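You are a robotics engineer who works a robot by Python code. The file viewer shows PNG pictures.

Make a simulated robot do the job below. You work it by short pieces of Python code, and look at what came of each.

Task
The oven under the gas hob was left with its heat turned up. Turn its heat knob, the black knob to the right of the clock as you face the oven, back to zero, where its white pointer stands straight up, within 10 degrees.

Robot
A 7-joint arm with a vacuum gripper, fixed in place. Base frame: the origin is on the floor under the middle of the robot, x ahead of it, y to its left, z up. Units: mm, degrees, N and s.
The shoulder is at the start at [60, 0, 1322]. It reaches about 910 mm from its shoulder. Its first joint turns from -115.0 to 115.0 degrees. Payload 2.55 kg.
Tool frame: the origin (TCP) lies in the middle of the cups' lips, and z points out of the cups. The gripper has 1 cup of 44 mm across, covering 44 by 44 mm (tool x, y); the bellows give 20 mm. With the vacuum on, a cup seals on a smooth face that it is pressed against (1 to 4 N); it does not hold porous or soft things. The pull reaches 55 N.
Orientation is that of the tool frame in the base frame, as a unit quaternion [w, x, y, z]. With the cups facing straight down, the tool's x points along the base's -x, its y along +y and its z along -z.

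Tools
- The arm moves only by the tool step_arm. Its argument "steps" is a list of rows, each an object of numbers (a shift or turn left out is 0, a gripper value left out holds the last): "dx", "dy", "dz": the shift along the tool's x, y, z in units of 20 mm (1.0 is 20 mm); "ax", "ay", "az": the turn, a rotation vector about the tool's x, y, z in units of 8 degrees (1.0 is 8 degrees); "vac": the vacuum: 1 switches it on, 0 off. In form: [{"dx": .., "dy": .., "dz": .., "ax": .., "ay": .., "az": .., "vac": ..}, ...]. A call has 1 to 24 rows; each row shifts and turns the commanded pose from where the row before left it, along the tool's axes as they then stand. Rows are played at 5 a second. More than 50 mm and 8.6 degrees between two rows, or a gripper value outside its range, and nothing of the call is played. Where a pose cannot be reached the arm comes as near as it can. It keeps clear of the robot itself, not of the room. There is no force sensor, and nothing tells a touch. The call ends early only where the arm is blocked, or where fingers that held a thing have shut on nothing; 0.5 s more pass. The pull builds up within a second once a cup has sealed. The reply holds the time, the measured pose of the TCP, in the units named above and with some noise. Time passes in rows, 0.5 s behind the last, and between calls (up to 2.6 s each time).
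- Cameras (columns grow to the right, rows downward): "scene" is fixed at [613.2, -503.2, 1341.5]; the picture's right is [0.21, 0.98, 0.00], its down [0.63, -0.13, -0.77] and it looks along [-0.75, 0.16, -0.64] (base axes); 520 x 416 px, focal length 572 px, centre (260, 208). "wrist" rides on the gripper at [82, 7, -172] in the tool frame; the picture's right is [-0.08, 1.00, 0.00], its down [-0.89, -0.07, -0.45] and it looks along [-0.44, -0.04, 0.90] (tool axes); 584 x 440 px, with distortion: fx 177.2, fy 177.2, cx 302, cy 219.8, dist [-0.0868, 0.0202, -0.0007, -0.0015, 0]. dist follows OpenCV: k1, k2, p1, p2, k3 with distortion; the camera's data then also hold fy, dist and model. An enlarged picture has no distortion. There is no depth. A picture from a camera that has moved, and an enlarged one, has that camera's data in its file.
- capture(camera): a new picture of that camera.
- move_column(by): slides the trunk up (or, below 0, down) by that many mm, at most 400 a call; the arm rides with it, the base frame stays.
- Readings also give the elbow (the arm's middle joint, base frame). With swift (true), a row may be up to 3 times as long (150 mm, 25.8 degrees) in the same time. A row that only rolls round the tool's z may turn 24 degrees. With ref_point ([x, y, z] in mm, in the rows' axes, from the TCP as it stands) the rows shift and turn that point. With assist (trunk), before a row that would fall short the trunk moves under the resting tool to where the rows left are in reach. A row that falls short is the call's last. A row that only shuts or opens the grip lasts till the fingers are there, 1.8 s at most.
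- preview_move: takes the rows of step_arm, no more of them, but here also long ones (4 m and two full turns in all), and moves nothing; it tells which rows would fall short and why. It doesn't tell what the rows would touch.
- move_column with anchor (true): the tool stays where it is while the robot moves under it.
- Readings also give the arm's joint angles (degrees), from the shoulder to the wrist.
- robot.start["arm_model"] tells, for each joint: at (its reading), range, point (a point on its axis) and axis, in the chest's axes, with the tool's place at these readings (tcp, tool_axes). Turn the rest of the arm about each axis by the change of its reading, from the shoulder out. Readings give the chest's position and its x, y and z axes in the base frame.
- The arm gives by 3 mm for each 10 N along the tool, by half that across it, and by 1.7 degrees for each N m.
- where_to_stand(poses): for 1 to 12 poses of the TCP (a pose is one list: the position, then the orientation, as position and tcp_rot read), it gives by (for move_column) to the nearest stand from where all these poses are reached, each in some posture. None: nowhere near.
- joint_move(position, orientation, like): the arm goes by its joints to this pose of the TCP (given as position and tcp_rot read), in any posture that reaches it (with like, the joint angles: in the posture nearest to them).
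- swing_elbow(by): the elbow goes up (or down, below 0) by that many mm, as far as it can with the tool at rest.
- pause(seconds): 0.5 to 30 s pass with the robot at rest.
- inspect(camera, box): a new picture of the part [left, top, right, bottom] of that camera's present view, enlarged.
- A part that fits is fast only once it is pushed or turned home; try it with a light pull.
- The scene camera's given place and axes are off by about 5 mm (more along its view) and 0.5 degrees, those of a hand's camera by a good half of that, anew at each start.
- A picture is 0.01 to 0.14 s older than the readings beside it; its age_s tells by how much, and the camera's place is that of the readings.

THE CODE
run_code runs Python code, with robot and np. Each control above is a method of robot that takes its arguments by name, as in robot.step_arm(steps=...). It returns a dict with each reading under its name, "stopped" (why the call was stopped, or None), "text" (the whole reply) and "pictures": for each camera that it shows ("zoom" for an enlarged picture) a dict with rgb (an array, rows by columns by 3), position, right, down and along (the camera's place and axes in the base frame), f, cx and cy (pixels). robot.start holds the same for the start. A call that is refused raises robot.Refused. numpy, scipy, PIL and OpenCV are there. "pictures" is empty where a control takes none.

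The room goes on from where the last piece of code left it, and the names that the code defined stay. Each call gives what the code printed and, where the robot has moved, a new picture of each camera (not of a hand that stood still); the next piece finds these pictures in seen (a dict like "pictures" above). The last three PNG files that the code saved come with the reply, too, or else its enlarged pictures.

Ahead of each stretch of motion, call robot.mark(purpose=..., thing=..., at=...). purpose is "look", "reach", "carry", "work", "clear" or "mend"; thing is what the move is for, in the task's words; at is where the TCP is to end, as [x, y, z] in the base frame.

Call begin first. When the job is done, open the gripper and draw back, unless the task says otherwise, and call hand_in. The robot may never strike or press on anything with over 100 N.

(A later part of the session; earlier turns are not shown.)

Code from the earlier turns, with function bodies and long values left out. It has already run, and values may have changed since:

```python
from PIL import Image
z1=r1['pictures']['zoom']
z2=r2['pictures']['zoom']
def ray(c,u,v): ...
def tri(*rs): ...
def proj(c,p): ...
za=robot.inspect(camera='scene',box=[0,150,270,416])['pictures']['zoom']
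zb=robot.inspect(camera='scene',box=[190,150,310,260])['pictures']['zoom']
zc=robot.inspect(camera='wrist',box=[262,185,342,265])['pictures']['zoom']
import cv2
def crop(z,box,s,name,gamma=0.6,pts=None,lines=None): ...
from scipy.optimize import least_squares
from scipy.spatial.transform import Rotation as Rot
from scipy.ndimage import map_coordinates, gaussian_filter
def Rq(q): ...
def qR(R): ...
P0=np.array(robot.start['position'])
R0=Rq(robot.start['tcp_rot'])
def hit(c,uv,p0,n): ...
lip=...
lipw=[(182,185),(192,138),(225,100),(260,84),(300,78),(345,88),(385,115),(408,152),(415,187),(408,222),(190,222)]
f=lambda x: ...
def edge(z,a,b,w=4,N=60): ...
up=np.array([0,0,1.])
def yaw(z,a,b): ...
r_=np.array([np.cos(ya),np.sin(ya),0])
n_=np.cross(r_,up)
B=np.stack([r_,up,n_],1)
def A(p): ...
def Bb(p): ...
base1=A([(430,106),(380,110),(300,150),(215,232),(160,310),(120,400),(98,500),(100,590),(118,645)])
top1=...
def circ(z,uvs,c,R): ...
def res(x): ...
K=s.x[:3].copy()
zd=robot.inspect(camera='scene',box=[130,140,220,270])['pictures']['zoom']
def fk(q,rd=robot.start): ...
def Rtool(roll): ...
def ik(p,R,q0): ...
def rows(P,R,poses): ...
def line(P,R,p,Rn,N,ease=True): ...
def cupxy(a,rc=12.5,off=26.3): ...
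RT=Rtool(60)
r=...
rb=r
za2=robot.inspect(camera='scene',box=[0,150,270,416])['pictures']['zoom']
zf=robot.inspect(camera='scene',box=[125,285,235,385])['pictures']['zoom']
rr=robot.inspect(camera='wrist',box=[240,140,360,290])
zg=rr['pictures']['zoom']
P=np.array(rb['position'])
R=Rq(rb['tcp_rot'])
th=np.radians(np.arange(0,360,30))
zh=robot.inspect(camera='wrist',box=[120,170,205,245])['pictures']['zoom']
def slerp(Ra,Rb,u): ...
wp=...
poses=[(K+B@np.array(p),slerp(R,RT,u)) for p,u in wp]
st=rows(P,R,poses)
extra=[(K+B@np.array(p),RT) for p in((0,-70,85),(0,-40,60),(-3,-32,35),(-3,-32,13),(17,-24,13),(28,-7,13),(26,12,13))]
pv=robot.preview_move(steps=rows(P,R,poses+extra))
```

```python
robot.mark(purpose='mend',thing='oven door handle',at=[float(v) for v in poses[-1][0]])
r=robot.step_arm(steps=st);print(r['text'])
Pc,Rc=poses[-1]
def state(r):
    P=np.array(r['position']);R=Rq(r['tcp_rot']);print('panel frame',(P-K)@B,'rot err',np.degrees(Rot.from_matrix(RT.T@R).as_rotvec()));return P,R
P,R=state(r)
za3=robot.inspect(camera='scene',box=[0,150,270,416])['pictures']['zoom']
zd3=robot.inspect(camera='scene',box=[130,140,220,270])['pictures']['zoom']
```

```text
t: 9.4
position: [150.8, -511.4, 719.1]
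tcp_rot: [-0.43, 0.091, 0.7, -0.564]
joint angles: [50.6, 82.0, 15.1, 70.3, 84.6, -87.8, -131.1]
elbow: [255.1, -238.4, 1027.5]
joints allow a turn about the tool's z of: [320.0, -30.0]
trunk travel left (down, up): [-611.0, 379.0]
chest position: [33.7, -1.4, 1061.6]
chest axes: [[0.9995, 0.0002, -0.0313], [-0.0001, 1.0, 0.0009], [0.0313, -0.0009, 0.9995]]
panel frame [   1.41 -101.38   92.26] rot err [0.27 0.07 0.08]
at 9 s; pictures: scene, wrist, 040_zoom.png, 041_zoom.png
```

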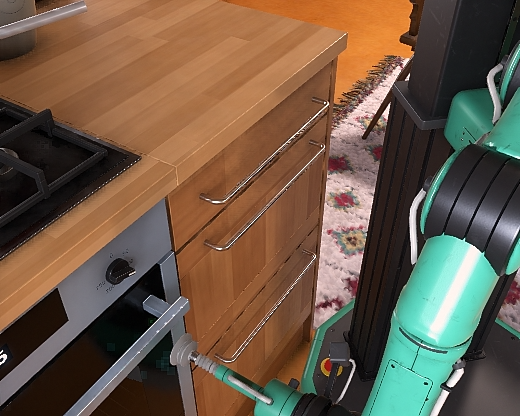

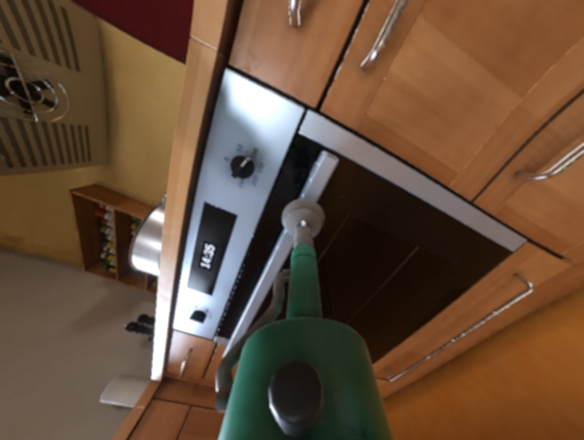

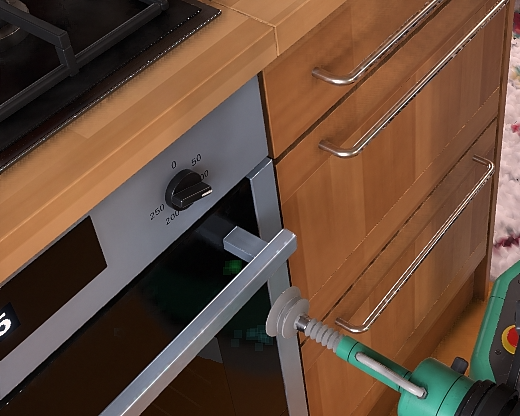

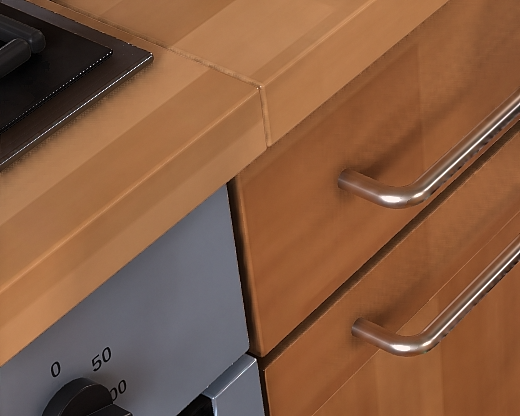

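```python
g=lambda z:cv2.cvtColor(z['rgb'],cv2.COLOR_RGB2GRAY).astype(np.float32)
print('door shift px',cv2.phaseCorrelate(g(zd)[360:416,195:262],g(zd3)[360:416,195:262]),cv2.phaseCorrelate(g(za)[215:280,215:305],g(za3)[215:280,215:305]))
zi=robot.inspect(camera='wrist',box=[205,135,280,200])['pictures']['zoom'];Pi,Ri=P.copy(),R.copy()
wp=[(1,-92,91),(1,-75,89),(0,-57,83),(-1,-43,72),(-2,-35,58),(-3,-33,45),(-3,-33,36)]
poses=[(K+B@np.array(p),RT) for p in wp]
robot.mark(purpose='reach',thing='heat knob of the oven',at=[float(v) for v in K+B@[-3,-33,13]])
r=robot.step_arm(steps=rows(P,RT,poses));print(r['text']);Pc=poses[-1][0]
P,R=state(r)
zj=robot.inspect(camera='scene',box=[85,245,175,325])['pictures']['zoom']
zk=robot.inspect(camera='wrist',box=[240,175,340,260])['pictures']['zoom'];Pk,Rk=P.copy(),R.copy()
Image.fromarray(zi['rgb']).save('i.png')
crop(zj,(40,0,480,400),2.5,'j.png',gamma=.8);crop(zk,(40,20,540,420),2,'k.png',gamma=.8)
```

```text
door shift px ((-0.18014031357240867, 0.03267298263010687), 0.9926263748495667) ((0.058640066626090004, 0.03353109930822029), 0.9824343060269768)
t: 11.8
position: [112.3, -554.0, 786.8]
tcp_rot: [-0.43, 0.093, 0.7, -0.562]
joint angles: [58.5, 70.0, 15.8, 79.3, 77.2, -85.5, -133.2]
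elbow: [221.5, -259.9, 1087.8]
joints allow a turn about the tool's z of: [320.0, -30.0]
trunk travel left (down, up): [-611.0, 379.0]
chest position: [33.5, -1.6, 1061.6]
chest axes: [[0.9995, 0.0001, -0.0311], [-0.0001, 1.0, 0.0011], [0.0311, -0.0011, 0.9995]]
panel frame [ -1.29 -33.68  34.91] rot err [0.01 0.22 0.15]
at 12 s; pictures: scene, wrist, i.png, j.png, k.png
```

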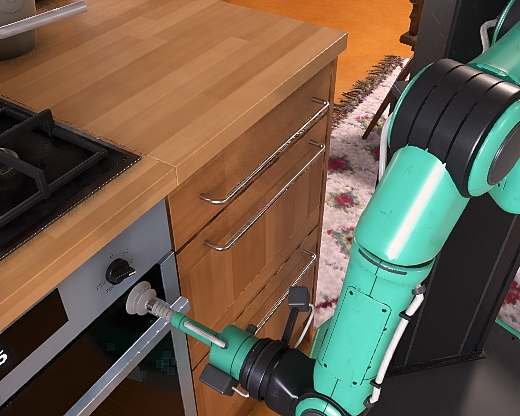

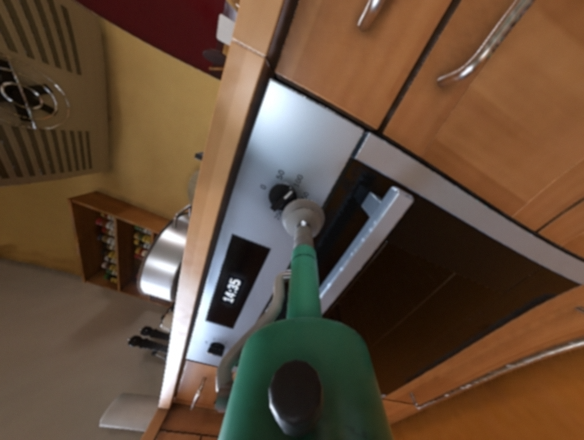

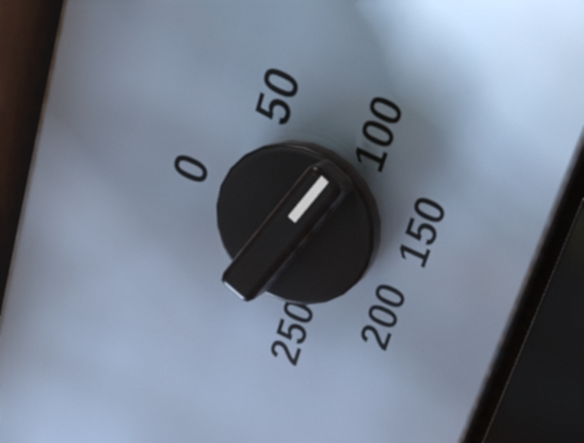

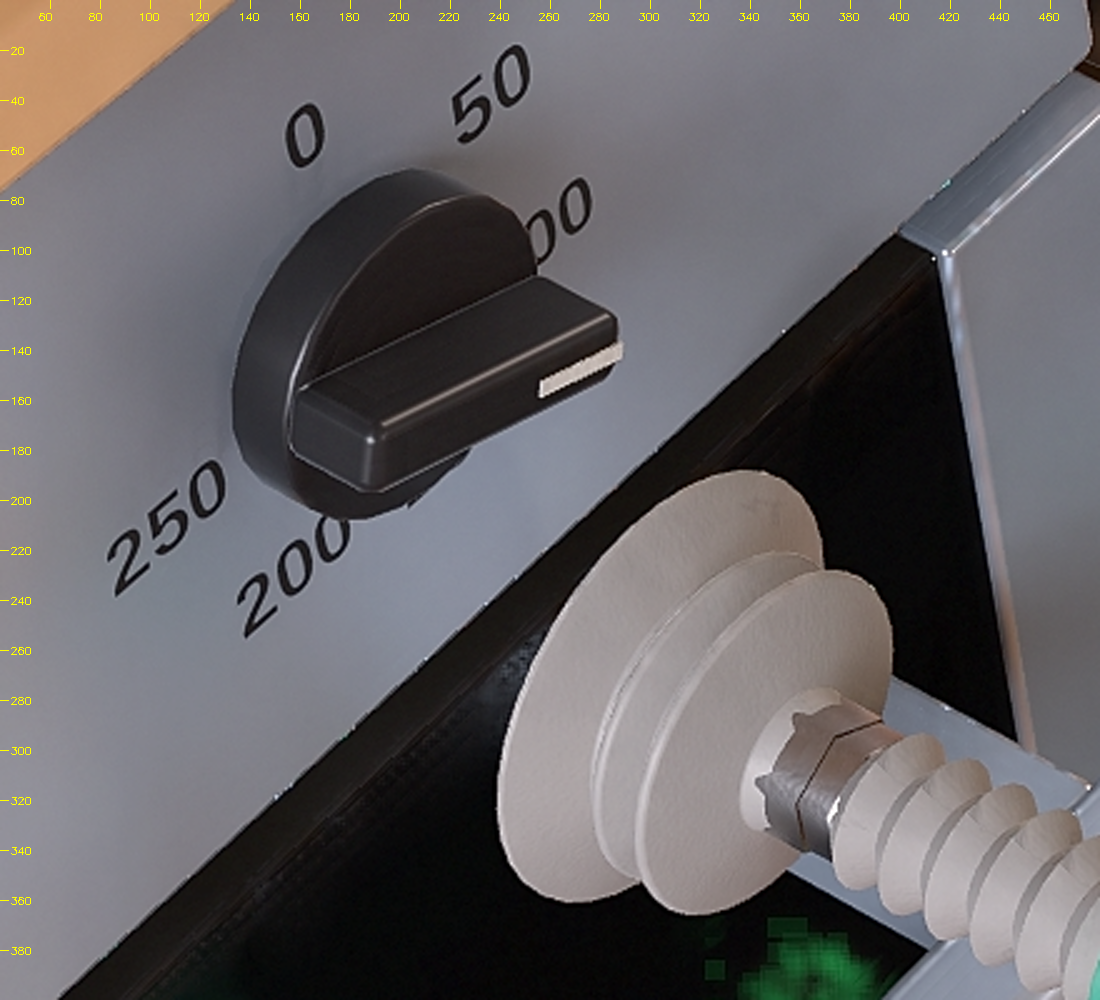

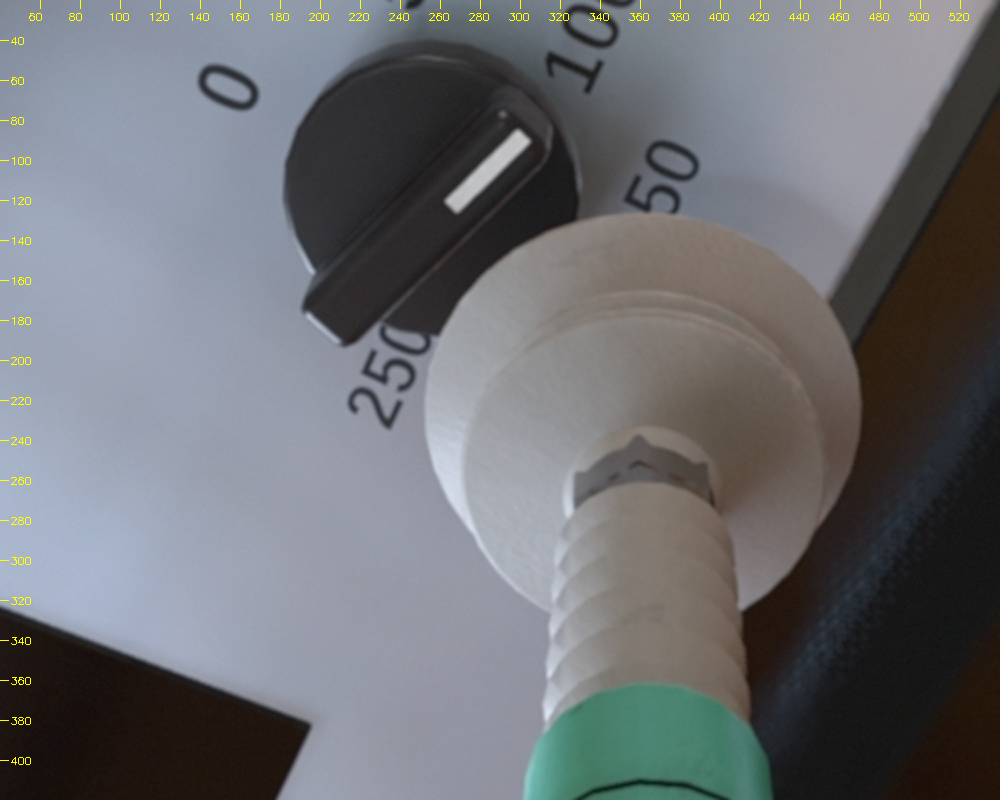

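```python
J=lambda p:np.array(p)/2.5+[40,0]; Kk=lambda p:np.array(p)/2+[40,20]
lipj=J([(745,470),(700,478),(650,507),(600,556),(550,627),(515,705),(498,790),(505,850),(530,886),(575,903),(620,893),(790,487),(817,530)])
lipk=Kk([(650,212),(570,222),(500,260),(450,320),(426,400),(435,470),(460,520),(730,224),(800,270),(845,330),(862,405),(852,470),(830,510)])
views={'z1':(z1,'s'),'zb':(zb,'s'),'zj':(zj,'s'),'z2':(z2,0),'zc':(zc,0),'zh':(zh,1),'zi':(zi,2),'zk':(zk,3)}
obs={'0':{'z1':(207.5,122),'z2':Bb((61,298)),'zh':(101,244),'zi':(191,169),'zj':J((305,136)),'zk':Kk((228,88))},
'0of50':{'z1':(302,95),'z2':(277,113),'zh':(164,91),'zi':(282,83),'zj':J((510,76))},
'0of100':{'z1':A((723,174)),'z2':(330,109),'zh':(336,65),'zi':(386,110),'zj':J((573,207))},
'0of150':{'z2':Bb((578,166)),'zh':(463,149),'zi':(429,210),'zk':Kk((672,163))},
'pin':{'z1':A((664,507)),'z2':Bb((630,490)),'zh':(304.5,261),'zi':(292.5,219),'zj':J((543,389)),'zk':Kk((451,207))},
'pout':{'z1':A((812,438)),'z2':Bb((737,348)),'zh':(320,198),'zi':(324.5,180),'zj':J((622,350)),'zk':Kk((525,135))}}
def adj(z,d,extra=np.zeros(6)):
    M=np.stack([z['right'],z['down'],z['along']],1);d=d+extra
    M2=M@Rot.from_rotvec(np.radians(d[3:])).as_matrix()
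    o=dict(z);o.update(position=z['position']+M@d[:3],right=M2[:,0],down=M2[:,1],along=M2[:,2]);return o
def unpack(x):
    C={k:(adj(z,x[0:6]) if w=='s' else adj(z,x[6:12],x[12+6*w:18+6*w])) for k,(z,w) in views.items()}
    return C,x[36:39],x[39:]
def lipres(z,uvs,P,R,rad,dzl):
    c=P+R[:,2]*dzl;return [np.linalg.norm(hit(z,u,c,R[:,2])-c)-rad for u in uvs]
def ba(x):
    C,Kx,y=unpack(x);Rk_,h1,h2,ang,ri,ro,rad,dzl=y[:8];L=y[8:]
    e=np.sin(ang)*r_+np.cos(ang)*up
    X={'0':Kx+B@[L[0],L[1],0],'0of50':Kx+B@[L[2],L[3],0],'0of100':Kx+B@[L[4],L[5],0],'0of150':Kx+B@[L[6],L[7],0],'pin':Kx+h2*n_+ri*e,'pout':Kx+h2*n_+ro*e}
    o=[]
    for k,d in obs.items():
        for v,uv in d.items(): o+=list((proj(C[v],X[k])-uv)/1.0)
    o+=[v/.3 for v in circ(C['z1'],base1,Kx,Rk_)+circ(C['z1'],top1,Kx+h1*n_,Rk_)+circ(C['zk'],Kk([(285,190),(297,135),(335,85),(295,240)]),Kx+h1*n_,Rk_)+circ(C['zk'],Kk([(430,40),(500,58),(550,105),(580,180)]),Kx,Rk_)]
    o+=[v/.4 for v in lipres(C['zb'],lip,P0,R0,rad,dzl)+lipres(C['zc'],lipw,P0,R0,rad,dzl)+lipres(C['zj'],lipj,Pk,Rk,rad,dzl)+lipres(C['zk'],lipk,Pk,Rk,rad,dzl)]
    o+=list(x[0:6]/[5,5,10,.5,.5,.5])+list(x[6:12]/[3,3,5,.3,.3,.3])+list(x[12:36]/np.tile([.5,.5,.5,.15,.15,.15],4))+[dzl/2,L[0]/.3]
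    return o
x0=np.r_[np.zeros(36),K,17,7.5,19.5,1.92,5,16,23,0,0,25.3,25,13,29.6,-9,15,-27]
sb=least_squares(ba,x0);C,K2,y=unpack(sb.x)
print('rms',np.sqrt(np.mean(sb.fun**2)),'scene',sb.x[:6],'wrist',sb.x[6:12]);print(sb.x[12:36].reshape(4,6))
print('K shift',(K2-K)@B,'R,h1,h2,ang,ri,ro,rad,dzl',y[:8],np.degrees(y[3]),y[8:])
print('TCP rel knob',(Pk-K2)@B)
# local check with the last pair only
for k in('0','pin','pout'):
    p,e=tri(ray(C['zj'],*obs[k]['zj']),ray(C['zk'],*obs[k]['zk']));print(k,(p-K2)@B,e)
sc=least_squares(lambda x:lipres(C['zj'],lipj,x[:3],Rk,x[3],0)+lipres(C['zk'],lipk,x[:3],Rk,x[3],0),[*Pk,23]);print('lip',(sc.x[:3]-K2)@B,sc.x[3],np.std(sc.fun))
ang=y[3];e_=np.sin(ang)*r_+np.cos(ang)*up;t_=np.cos(ang)*r_-np.sin(ang)*up
for nm,uv,h in(('a',(305,305),y[2]-1.5),('b',(352,342),y[2]-1.5),('c',(545,160),y[1]),('d',(400,303),y[1]),('e',(530,105),y[1]),('f',(322,332),y[2]-1)):
    p=hit(C['zk'],Kk(uv),K2+h*n_,n_)-K2;print(nm,round(p@e_,1),round(p@t_,1))
```

```text
rms 0.5075478463294867 scene [-3.38  3.23  6.47 -0.15  0.2   0.58] wrist [-1.17 -3.13  2.83  0.06  0.07  0.05]
[[-0.33 -0.33  0.08  0.01 -0.12 -0.  ]
 [-0.08  0.35  0.21 -0.11 -0.   -0.03]
 [ 0.19 -0.25 -0.07  0.09  0.06  0.05]
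 [ 0.19  0.14 -0.2   0.03  0.08  0.  ]]
K shift [ 0.93 -6.01 -2.67] R,h1,h2,ang,ri,ro,rad,dzl [16.62  7.56 19.72  1.91  4.88 16.09 22.67  1.66] 109.65594051894739 [ -0.25  26.12  25.    13.15  29.36  -8.55  13.81 -24.  ]
TCP rel knob [ -2.22 -27.67  37.58]
0 [-0.23 26.1  -0.23] [0.08, 0.08]
pin [ 4.64 -1.58 19.59] [0.03, 0.03]
pout [15.21 -5.58 19.42] [0.07, 0.07]
lip [ -2.19 -27.66  35.9 ] 22.651803916921136 0.1439748552437388
a -15.4 -3.5
b -15.1 3.2
c 12.7 5.8
d -11.9 5.9
e 16.1 0.2
f -16.3 -0.1
at 12 s; pictures: none, as the robot has not moved
```

```python
def W(xy,h): return K2+B@np.array([xy[0],xy[1],h])
rc,off,H=11.5,26.4,13.3
s0=cupxy(109.7,rc,31.)
poses=[(W(.3*np.array([-2.2,-27.7])+.7*s0,32),RT),(W(s0,24),RT),(W(s0,17),RT),(W(cupxy(109.7,rc,30.),H),RT),(W(cupxy(109.7,rc,27.),H),RT)]
poses+=[(W(cupxy(a,rc,off),H),RT) for a in(104,97,89,81,73,65,57,49,41,33,26,20)]
st=rows(Pk,RT,poses)
pv=robot.preview_move(steps=st);print(pv['text'])
if 'every row' in pv['text']:
    robot.mark(purpose='work',thing='heat knob of the oven',at=[float(v) for v in W(cupxy(0,rc,off),H)])
    r=robot.step_arm(steps=st);print(r['text']);Pc=poses[-1][0]
    P,R=state(r);print((P-K2)@B,(Pc-K2)@B)
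    zl=robot.inspect(camera='scene',box=[85,230,175,305])['pictures']['zoom']
    zm=robot.inspect(camera='wrist',box=[255,185,355,275])['pictures']['zoom']
```

```text
every row is in reach
t: 15.7
position: [73.4, -549.6, 817.2]
tcp_rot: [-0.431, 0.091, 0.7, -0.562]
joint angles: [62.9, 62.0, 18.4, 87.8, 72.5, -85.3, -130.0]
elbow: [193.7, -265.6, 1126.1]
joints allow a turn about the tool's z of: [310.0, -40.0]
trunk travel left (down, up): [-611.0, 379.0]
chest position: [33.4, -1.6, 1061.6]
chest axes: [[0.9995, 0.0001, -0.031], [-0.0001, 1.0, 0.0011], [0.031, -0.0011, 0.9995]]
panel frame [29.41 -3.28 10.62] rot err [ 0.12  0.17 -0.08]
[28.48  2.73 13.29] [28.74  1.78 13.3 ]
at 16 s; pictures: scene, wrist, 050_zoom.png, 051_zoom.png
```

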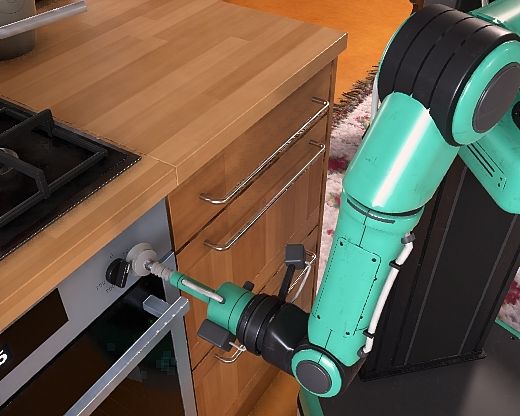

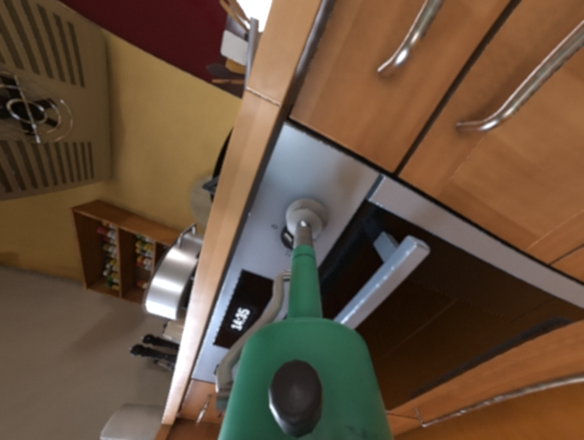

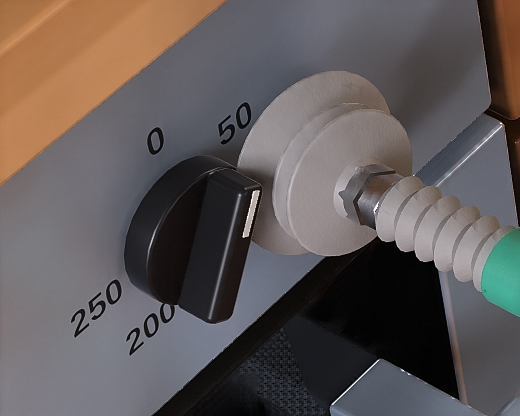

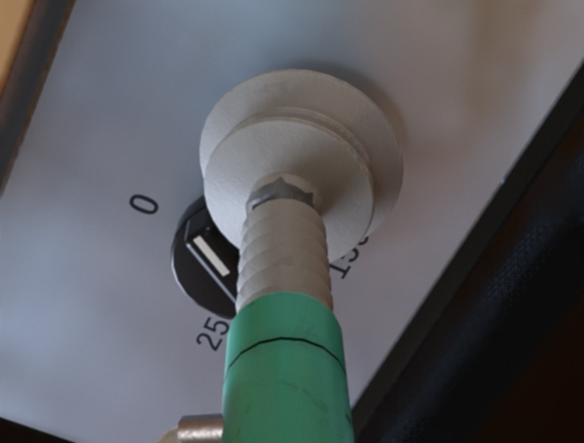

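```python
from scipy import ndimage as ndi
def cal(z,cam): return adj(z,sb.x[0:6] if cam=='s' else sb.x[6:12])
def pointer(z,cam,name=None):
    c=cal(z,cam);gs=np.arange(-22,22.01,.1);X,Y=np.meshgrid(gs,-gs)
    uv=proj(c,K2+X.ravel()[:,None]*r_+Y.ravel()[:,None]*up+y[2]*n_)
    im=np.stack([map_coordinates(z['rgb'][...,k].astype(float),[uv[:,1]-.5,uv[:,0]-.5],order=1).reshape(X.shape) for k in range(3)],2)
    if name: Image.fromarray(im.astype(np.uint8)).save(name)
    lab,N=ndi.label(im.min(2)>95);out=[]
    for i in range(1,N+1):
        m=lab==i
        if 1200<m.sum()<4500:
            p=np.stack([X[m],Y[m]],1);cm=p.mean(0);w,v=np.linalg.eigh(np.cov(p.T));d=v[:,1]*np.sign(v[:,1]@cm)
            if 8<np.linalg.norm(cm)<13: out.append(dict(axis=round(float(np.degrees(np.arctan2(*d))),1),centroid=round(float(np.degrees(np.arctan2(*cm))),1),r=round(float(np.linalg.norm(cm)),1)))
    return out
print('before',pointer(zj,'s'),pointer(zk,'w'))
print('now',pointer(zl,'s','p1.png'),pointer(zm,'w','p2.png'))
# cup lip pose
ls=[(331,71),(300,81),(270,105),(248,137),(238,165),(255,243),(280,253),(298,254),(360,78),(380,95)]
lw=[(300,69),(260,75),(225,97),(205,128),(200,155),(340,78),(375,102),(397,138),(403,175),(393,208),(378,230)]
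def f(x):
    Rl=RT@Rot.from_rotvec([x[3],x[4],0]).as_matrix();return lipres(cal(zl,'s'),ls,x[:3],Rl,22.66,0)+lipres(cal(zm,'w'),lw,x[:3],Rl,22.66,0)
sl=least_squares(f,[*P,0,0]);print((sl.x[:3]-K2)@B,np.degrees(sl.x[3:]),B.T@(RT@Rot.from_rotvec([sl.x[3],sl.x[4],0]).as_matrix())[:,2],np.std(sl.fun))
```

```text
before [] [{'axis': 109.9, 'centroid': 107.7, 'r': 10.3}]
now [{'axis': 31.0, 'centroid': 27.9, 'r': 10.9}] [{'axis': 30.8, 'centroid': 24.3, 'r': 9.7}]
[30.66 -0.14 14.12] [-12.81   3.64] [ 0.17 -0.16 -0.97] 0.42943507243674595
at 16 s; pictures: p1.png, p2.png
```

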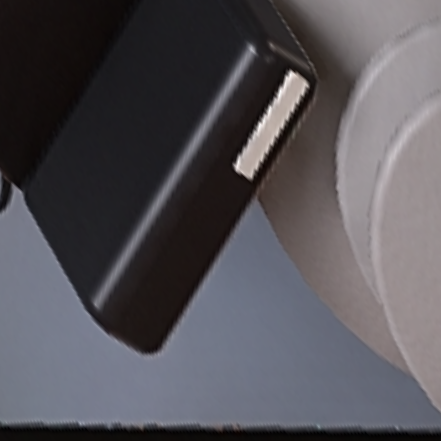

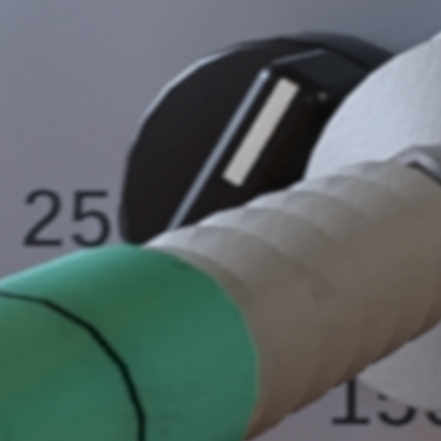

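```python
Pb=.5*(P+Pc)
poses=[(W(cupxy(a,c,23.2),h),RT) for a,c,h in((25,15.3,13.8),(18,14,14.3),(11,13.2,14.5),(5,13,14.5),(0,13,14.5))]
robot.mark(purpose='work',thing='heat knob of the oven',at=[float(v) for v in poses[-1][0]])
r=robot.step_arm(steps=rows(Pb,RT,poses));print(r['text']);Pc=poses[-1][0]
P,R=state(r);print((P-K2)@B,(Pc-K2)@B)
zl=robot.inspect(camera='scene',box=[85,230,175,305])['pictures']['zoom']
zm=robot.inspect(camera='wrist',box=[255,185,355,275])['pictures']['zoom']
print('now',pointer(zl,'s'),pointer(zm,'w'))
```

```text
t: 17.2
position: [78.1, -552.6, 827.0]
tcp_rot: [-0.43, 0.092, 0.699, -0.563]
joint angles: [62.6, 60.6, 18.0, 88.5, 72.9, -85.1, -131.0]
elbow: [194.4, -261.9, 1132.5]
joints allow a turn about the tool's z of: [310.0, -40.0]
trunk travel left (down, up): [-611.0, 379.0]
chest position: [33.4, -1.5, 1061.6]
chest axes: [[0.9995, 0.0001, -0.031], [-0.0001, 1.0, 0.001], [0.031, -0.001, 0.9995]]
panel frame [23.97  6.52 11.8 ] rot err [0.2  0.2  0.13]
[23.03 12.53 14.48] [23.2 13.  14.5]
now [{'axis': -0.2, 'centroid': -2.3, 'r': 11.2}] []
at 17 s; pictures: scene, wrist, 054_zoom.png, 055_zoom.png
```

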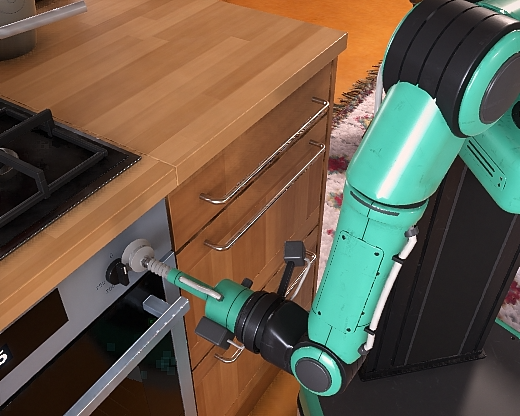

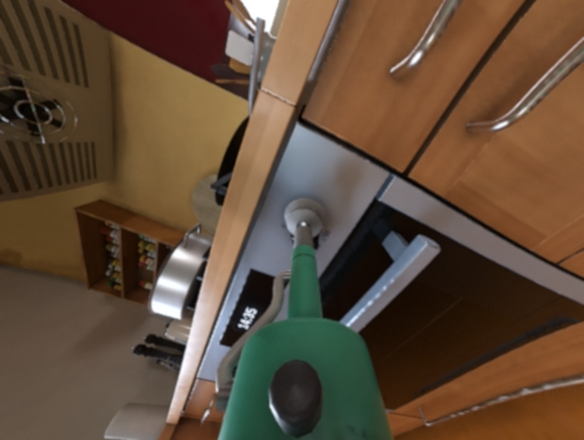

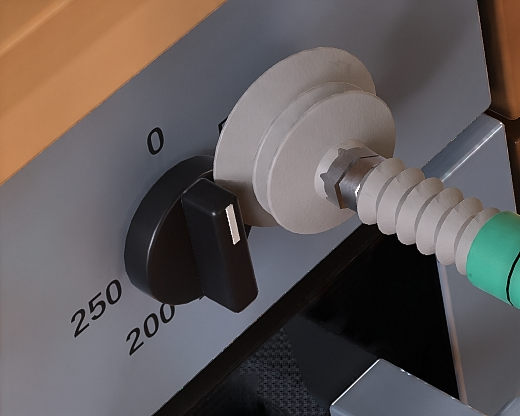

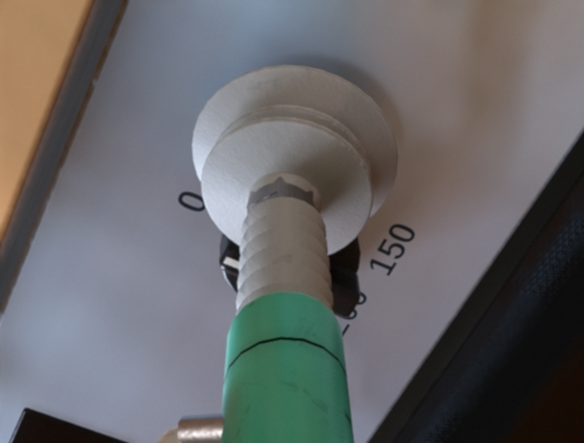

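```python
poses=[(K2+B@np.array(p),RT) for p in((27,13,14.7),(31,13,17),(33,13,27),(33,13,48),(33,13,76),(33,13,104),(33,13,124),(33,13,134))]
st=rows(Pc,RT,poses)
pv=robot.preview_move(steps=st);print(pv['text'])
if 'every row' in pv['text']:
    robot.mark(purpose='clear',thing='heat knob of the oven',at=[float(v) for v in poses[-1][0]])
    r=robot.step_arm(steps=st);print(r['text']);P,R=state(r)
    zl=robot.inspect(camera='scene',box=[85,230,175,305])['pictures']['zoom']
    zm=robot.inspect(camera='wrist',box=[250,155,350,235])['pictures']['zoom']
    za4=robot.inspect(camera='scene',box=[0,150,270,416])['pictures']['zoom']
    print('now',pointer(zl,'s'),pointer(zm,'w'))
    print('handle shift px',cv2.phaseCorrelate(g(za)[320:410,100:230],g(za4)[320:410,100:230]))
```

```text
every row is in reach
t: 19.3
position: [154.9, -460.1, 827.1]
tcp_rot: [-0.431, 0.092, 0.7, -0.562]
joint angles: [45.4, 57.2, 20.9, 93.7, 89.6, -88.9, -126.8]
elbow: [266.6, -206.7, 1139.9]
joints allow a turn about the tool's z of: [310.0, -40.0]
trunk travel left (down, up): [-611.0, 379.0]
chest position: [33.7, -1.1, 1061.6]
chest axes: [[0.9995, 0.0001, -0.0313], [-0.0001, 1.0, 0.0006], [0.0313, -0.0006, 0.9995]]
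panel frame [ 34.65   6.62 131.55] rot err [0.07 0.24 0.  ]
now [{'axis': -0.2, 'centroid': -2.2, 'r': 11.2}] []
handle shift px ((0.5930461056638592, -0.053904562903866804), 0.9519776857635122)
at 19 s; pictures: scene, wrist, 059_zoom.png, 060_zoom.png, 061_zoom.png
```

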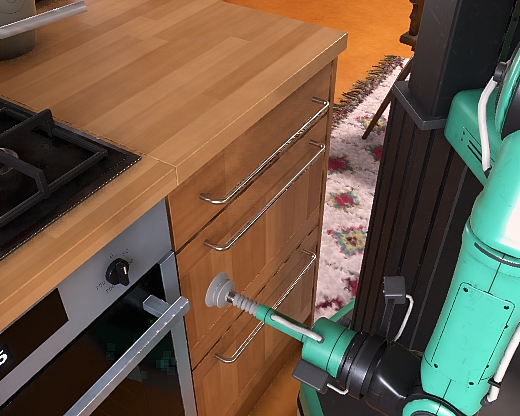

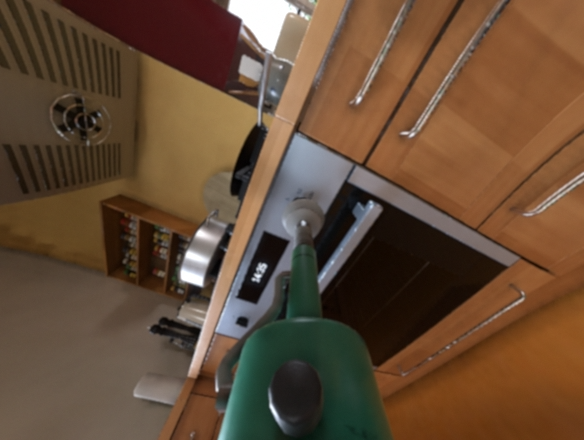

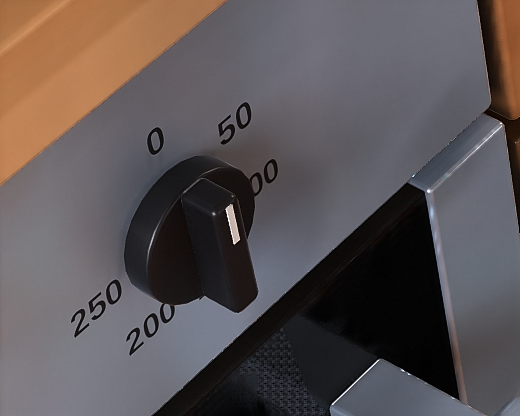

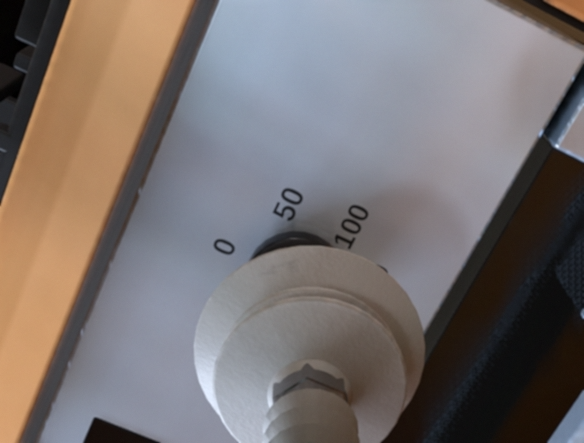

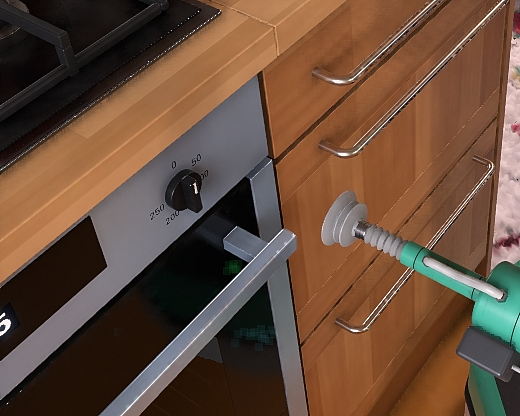

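Request:
hand_in()

```text
Handed in.
```

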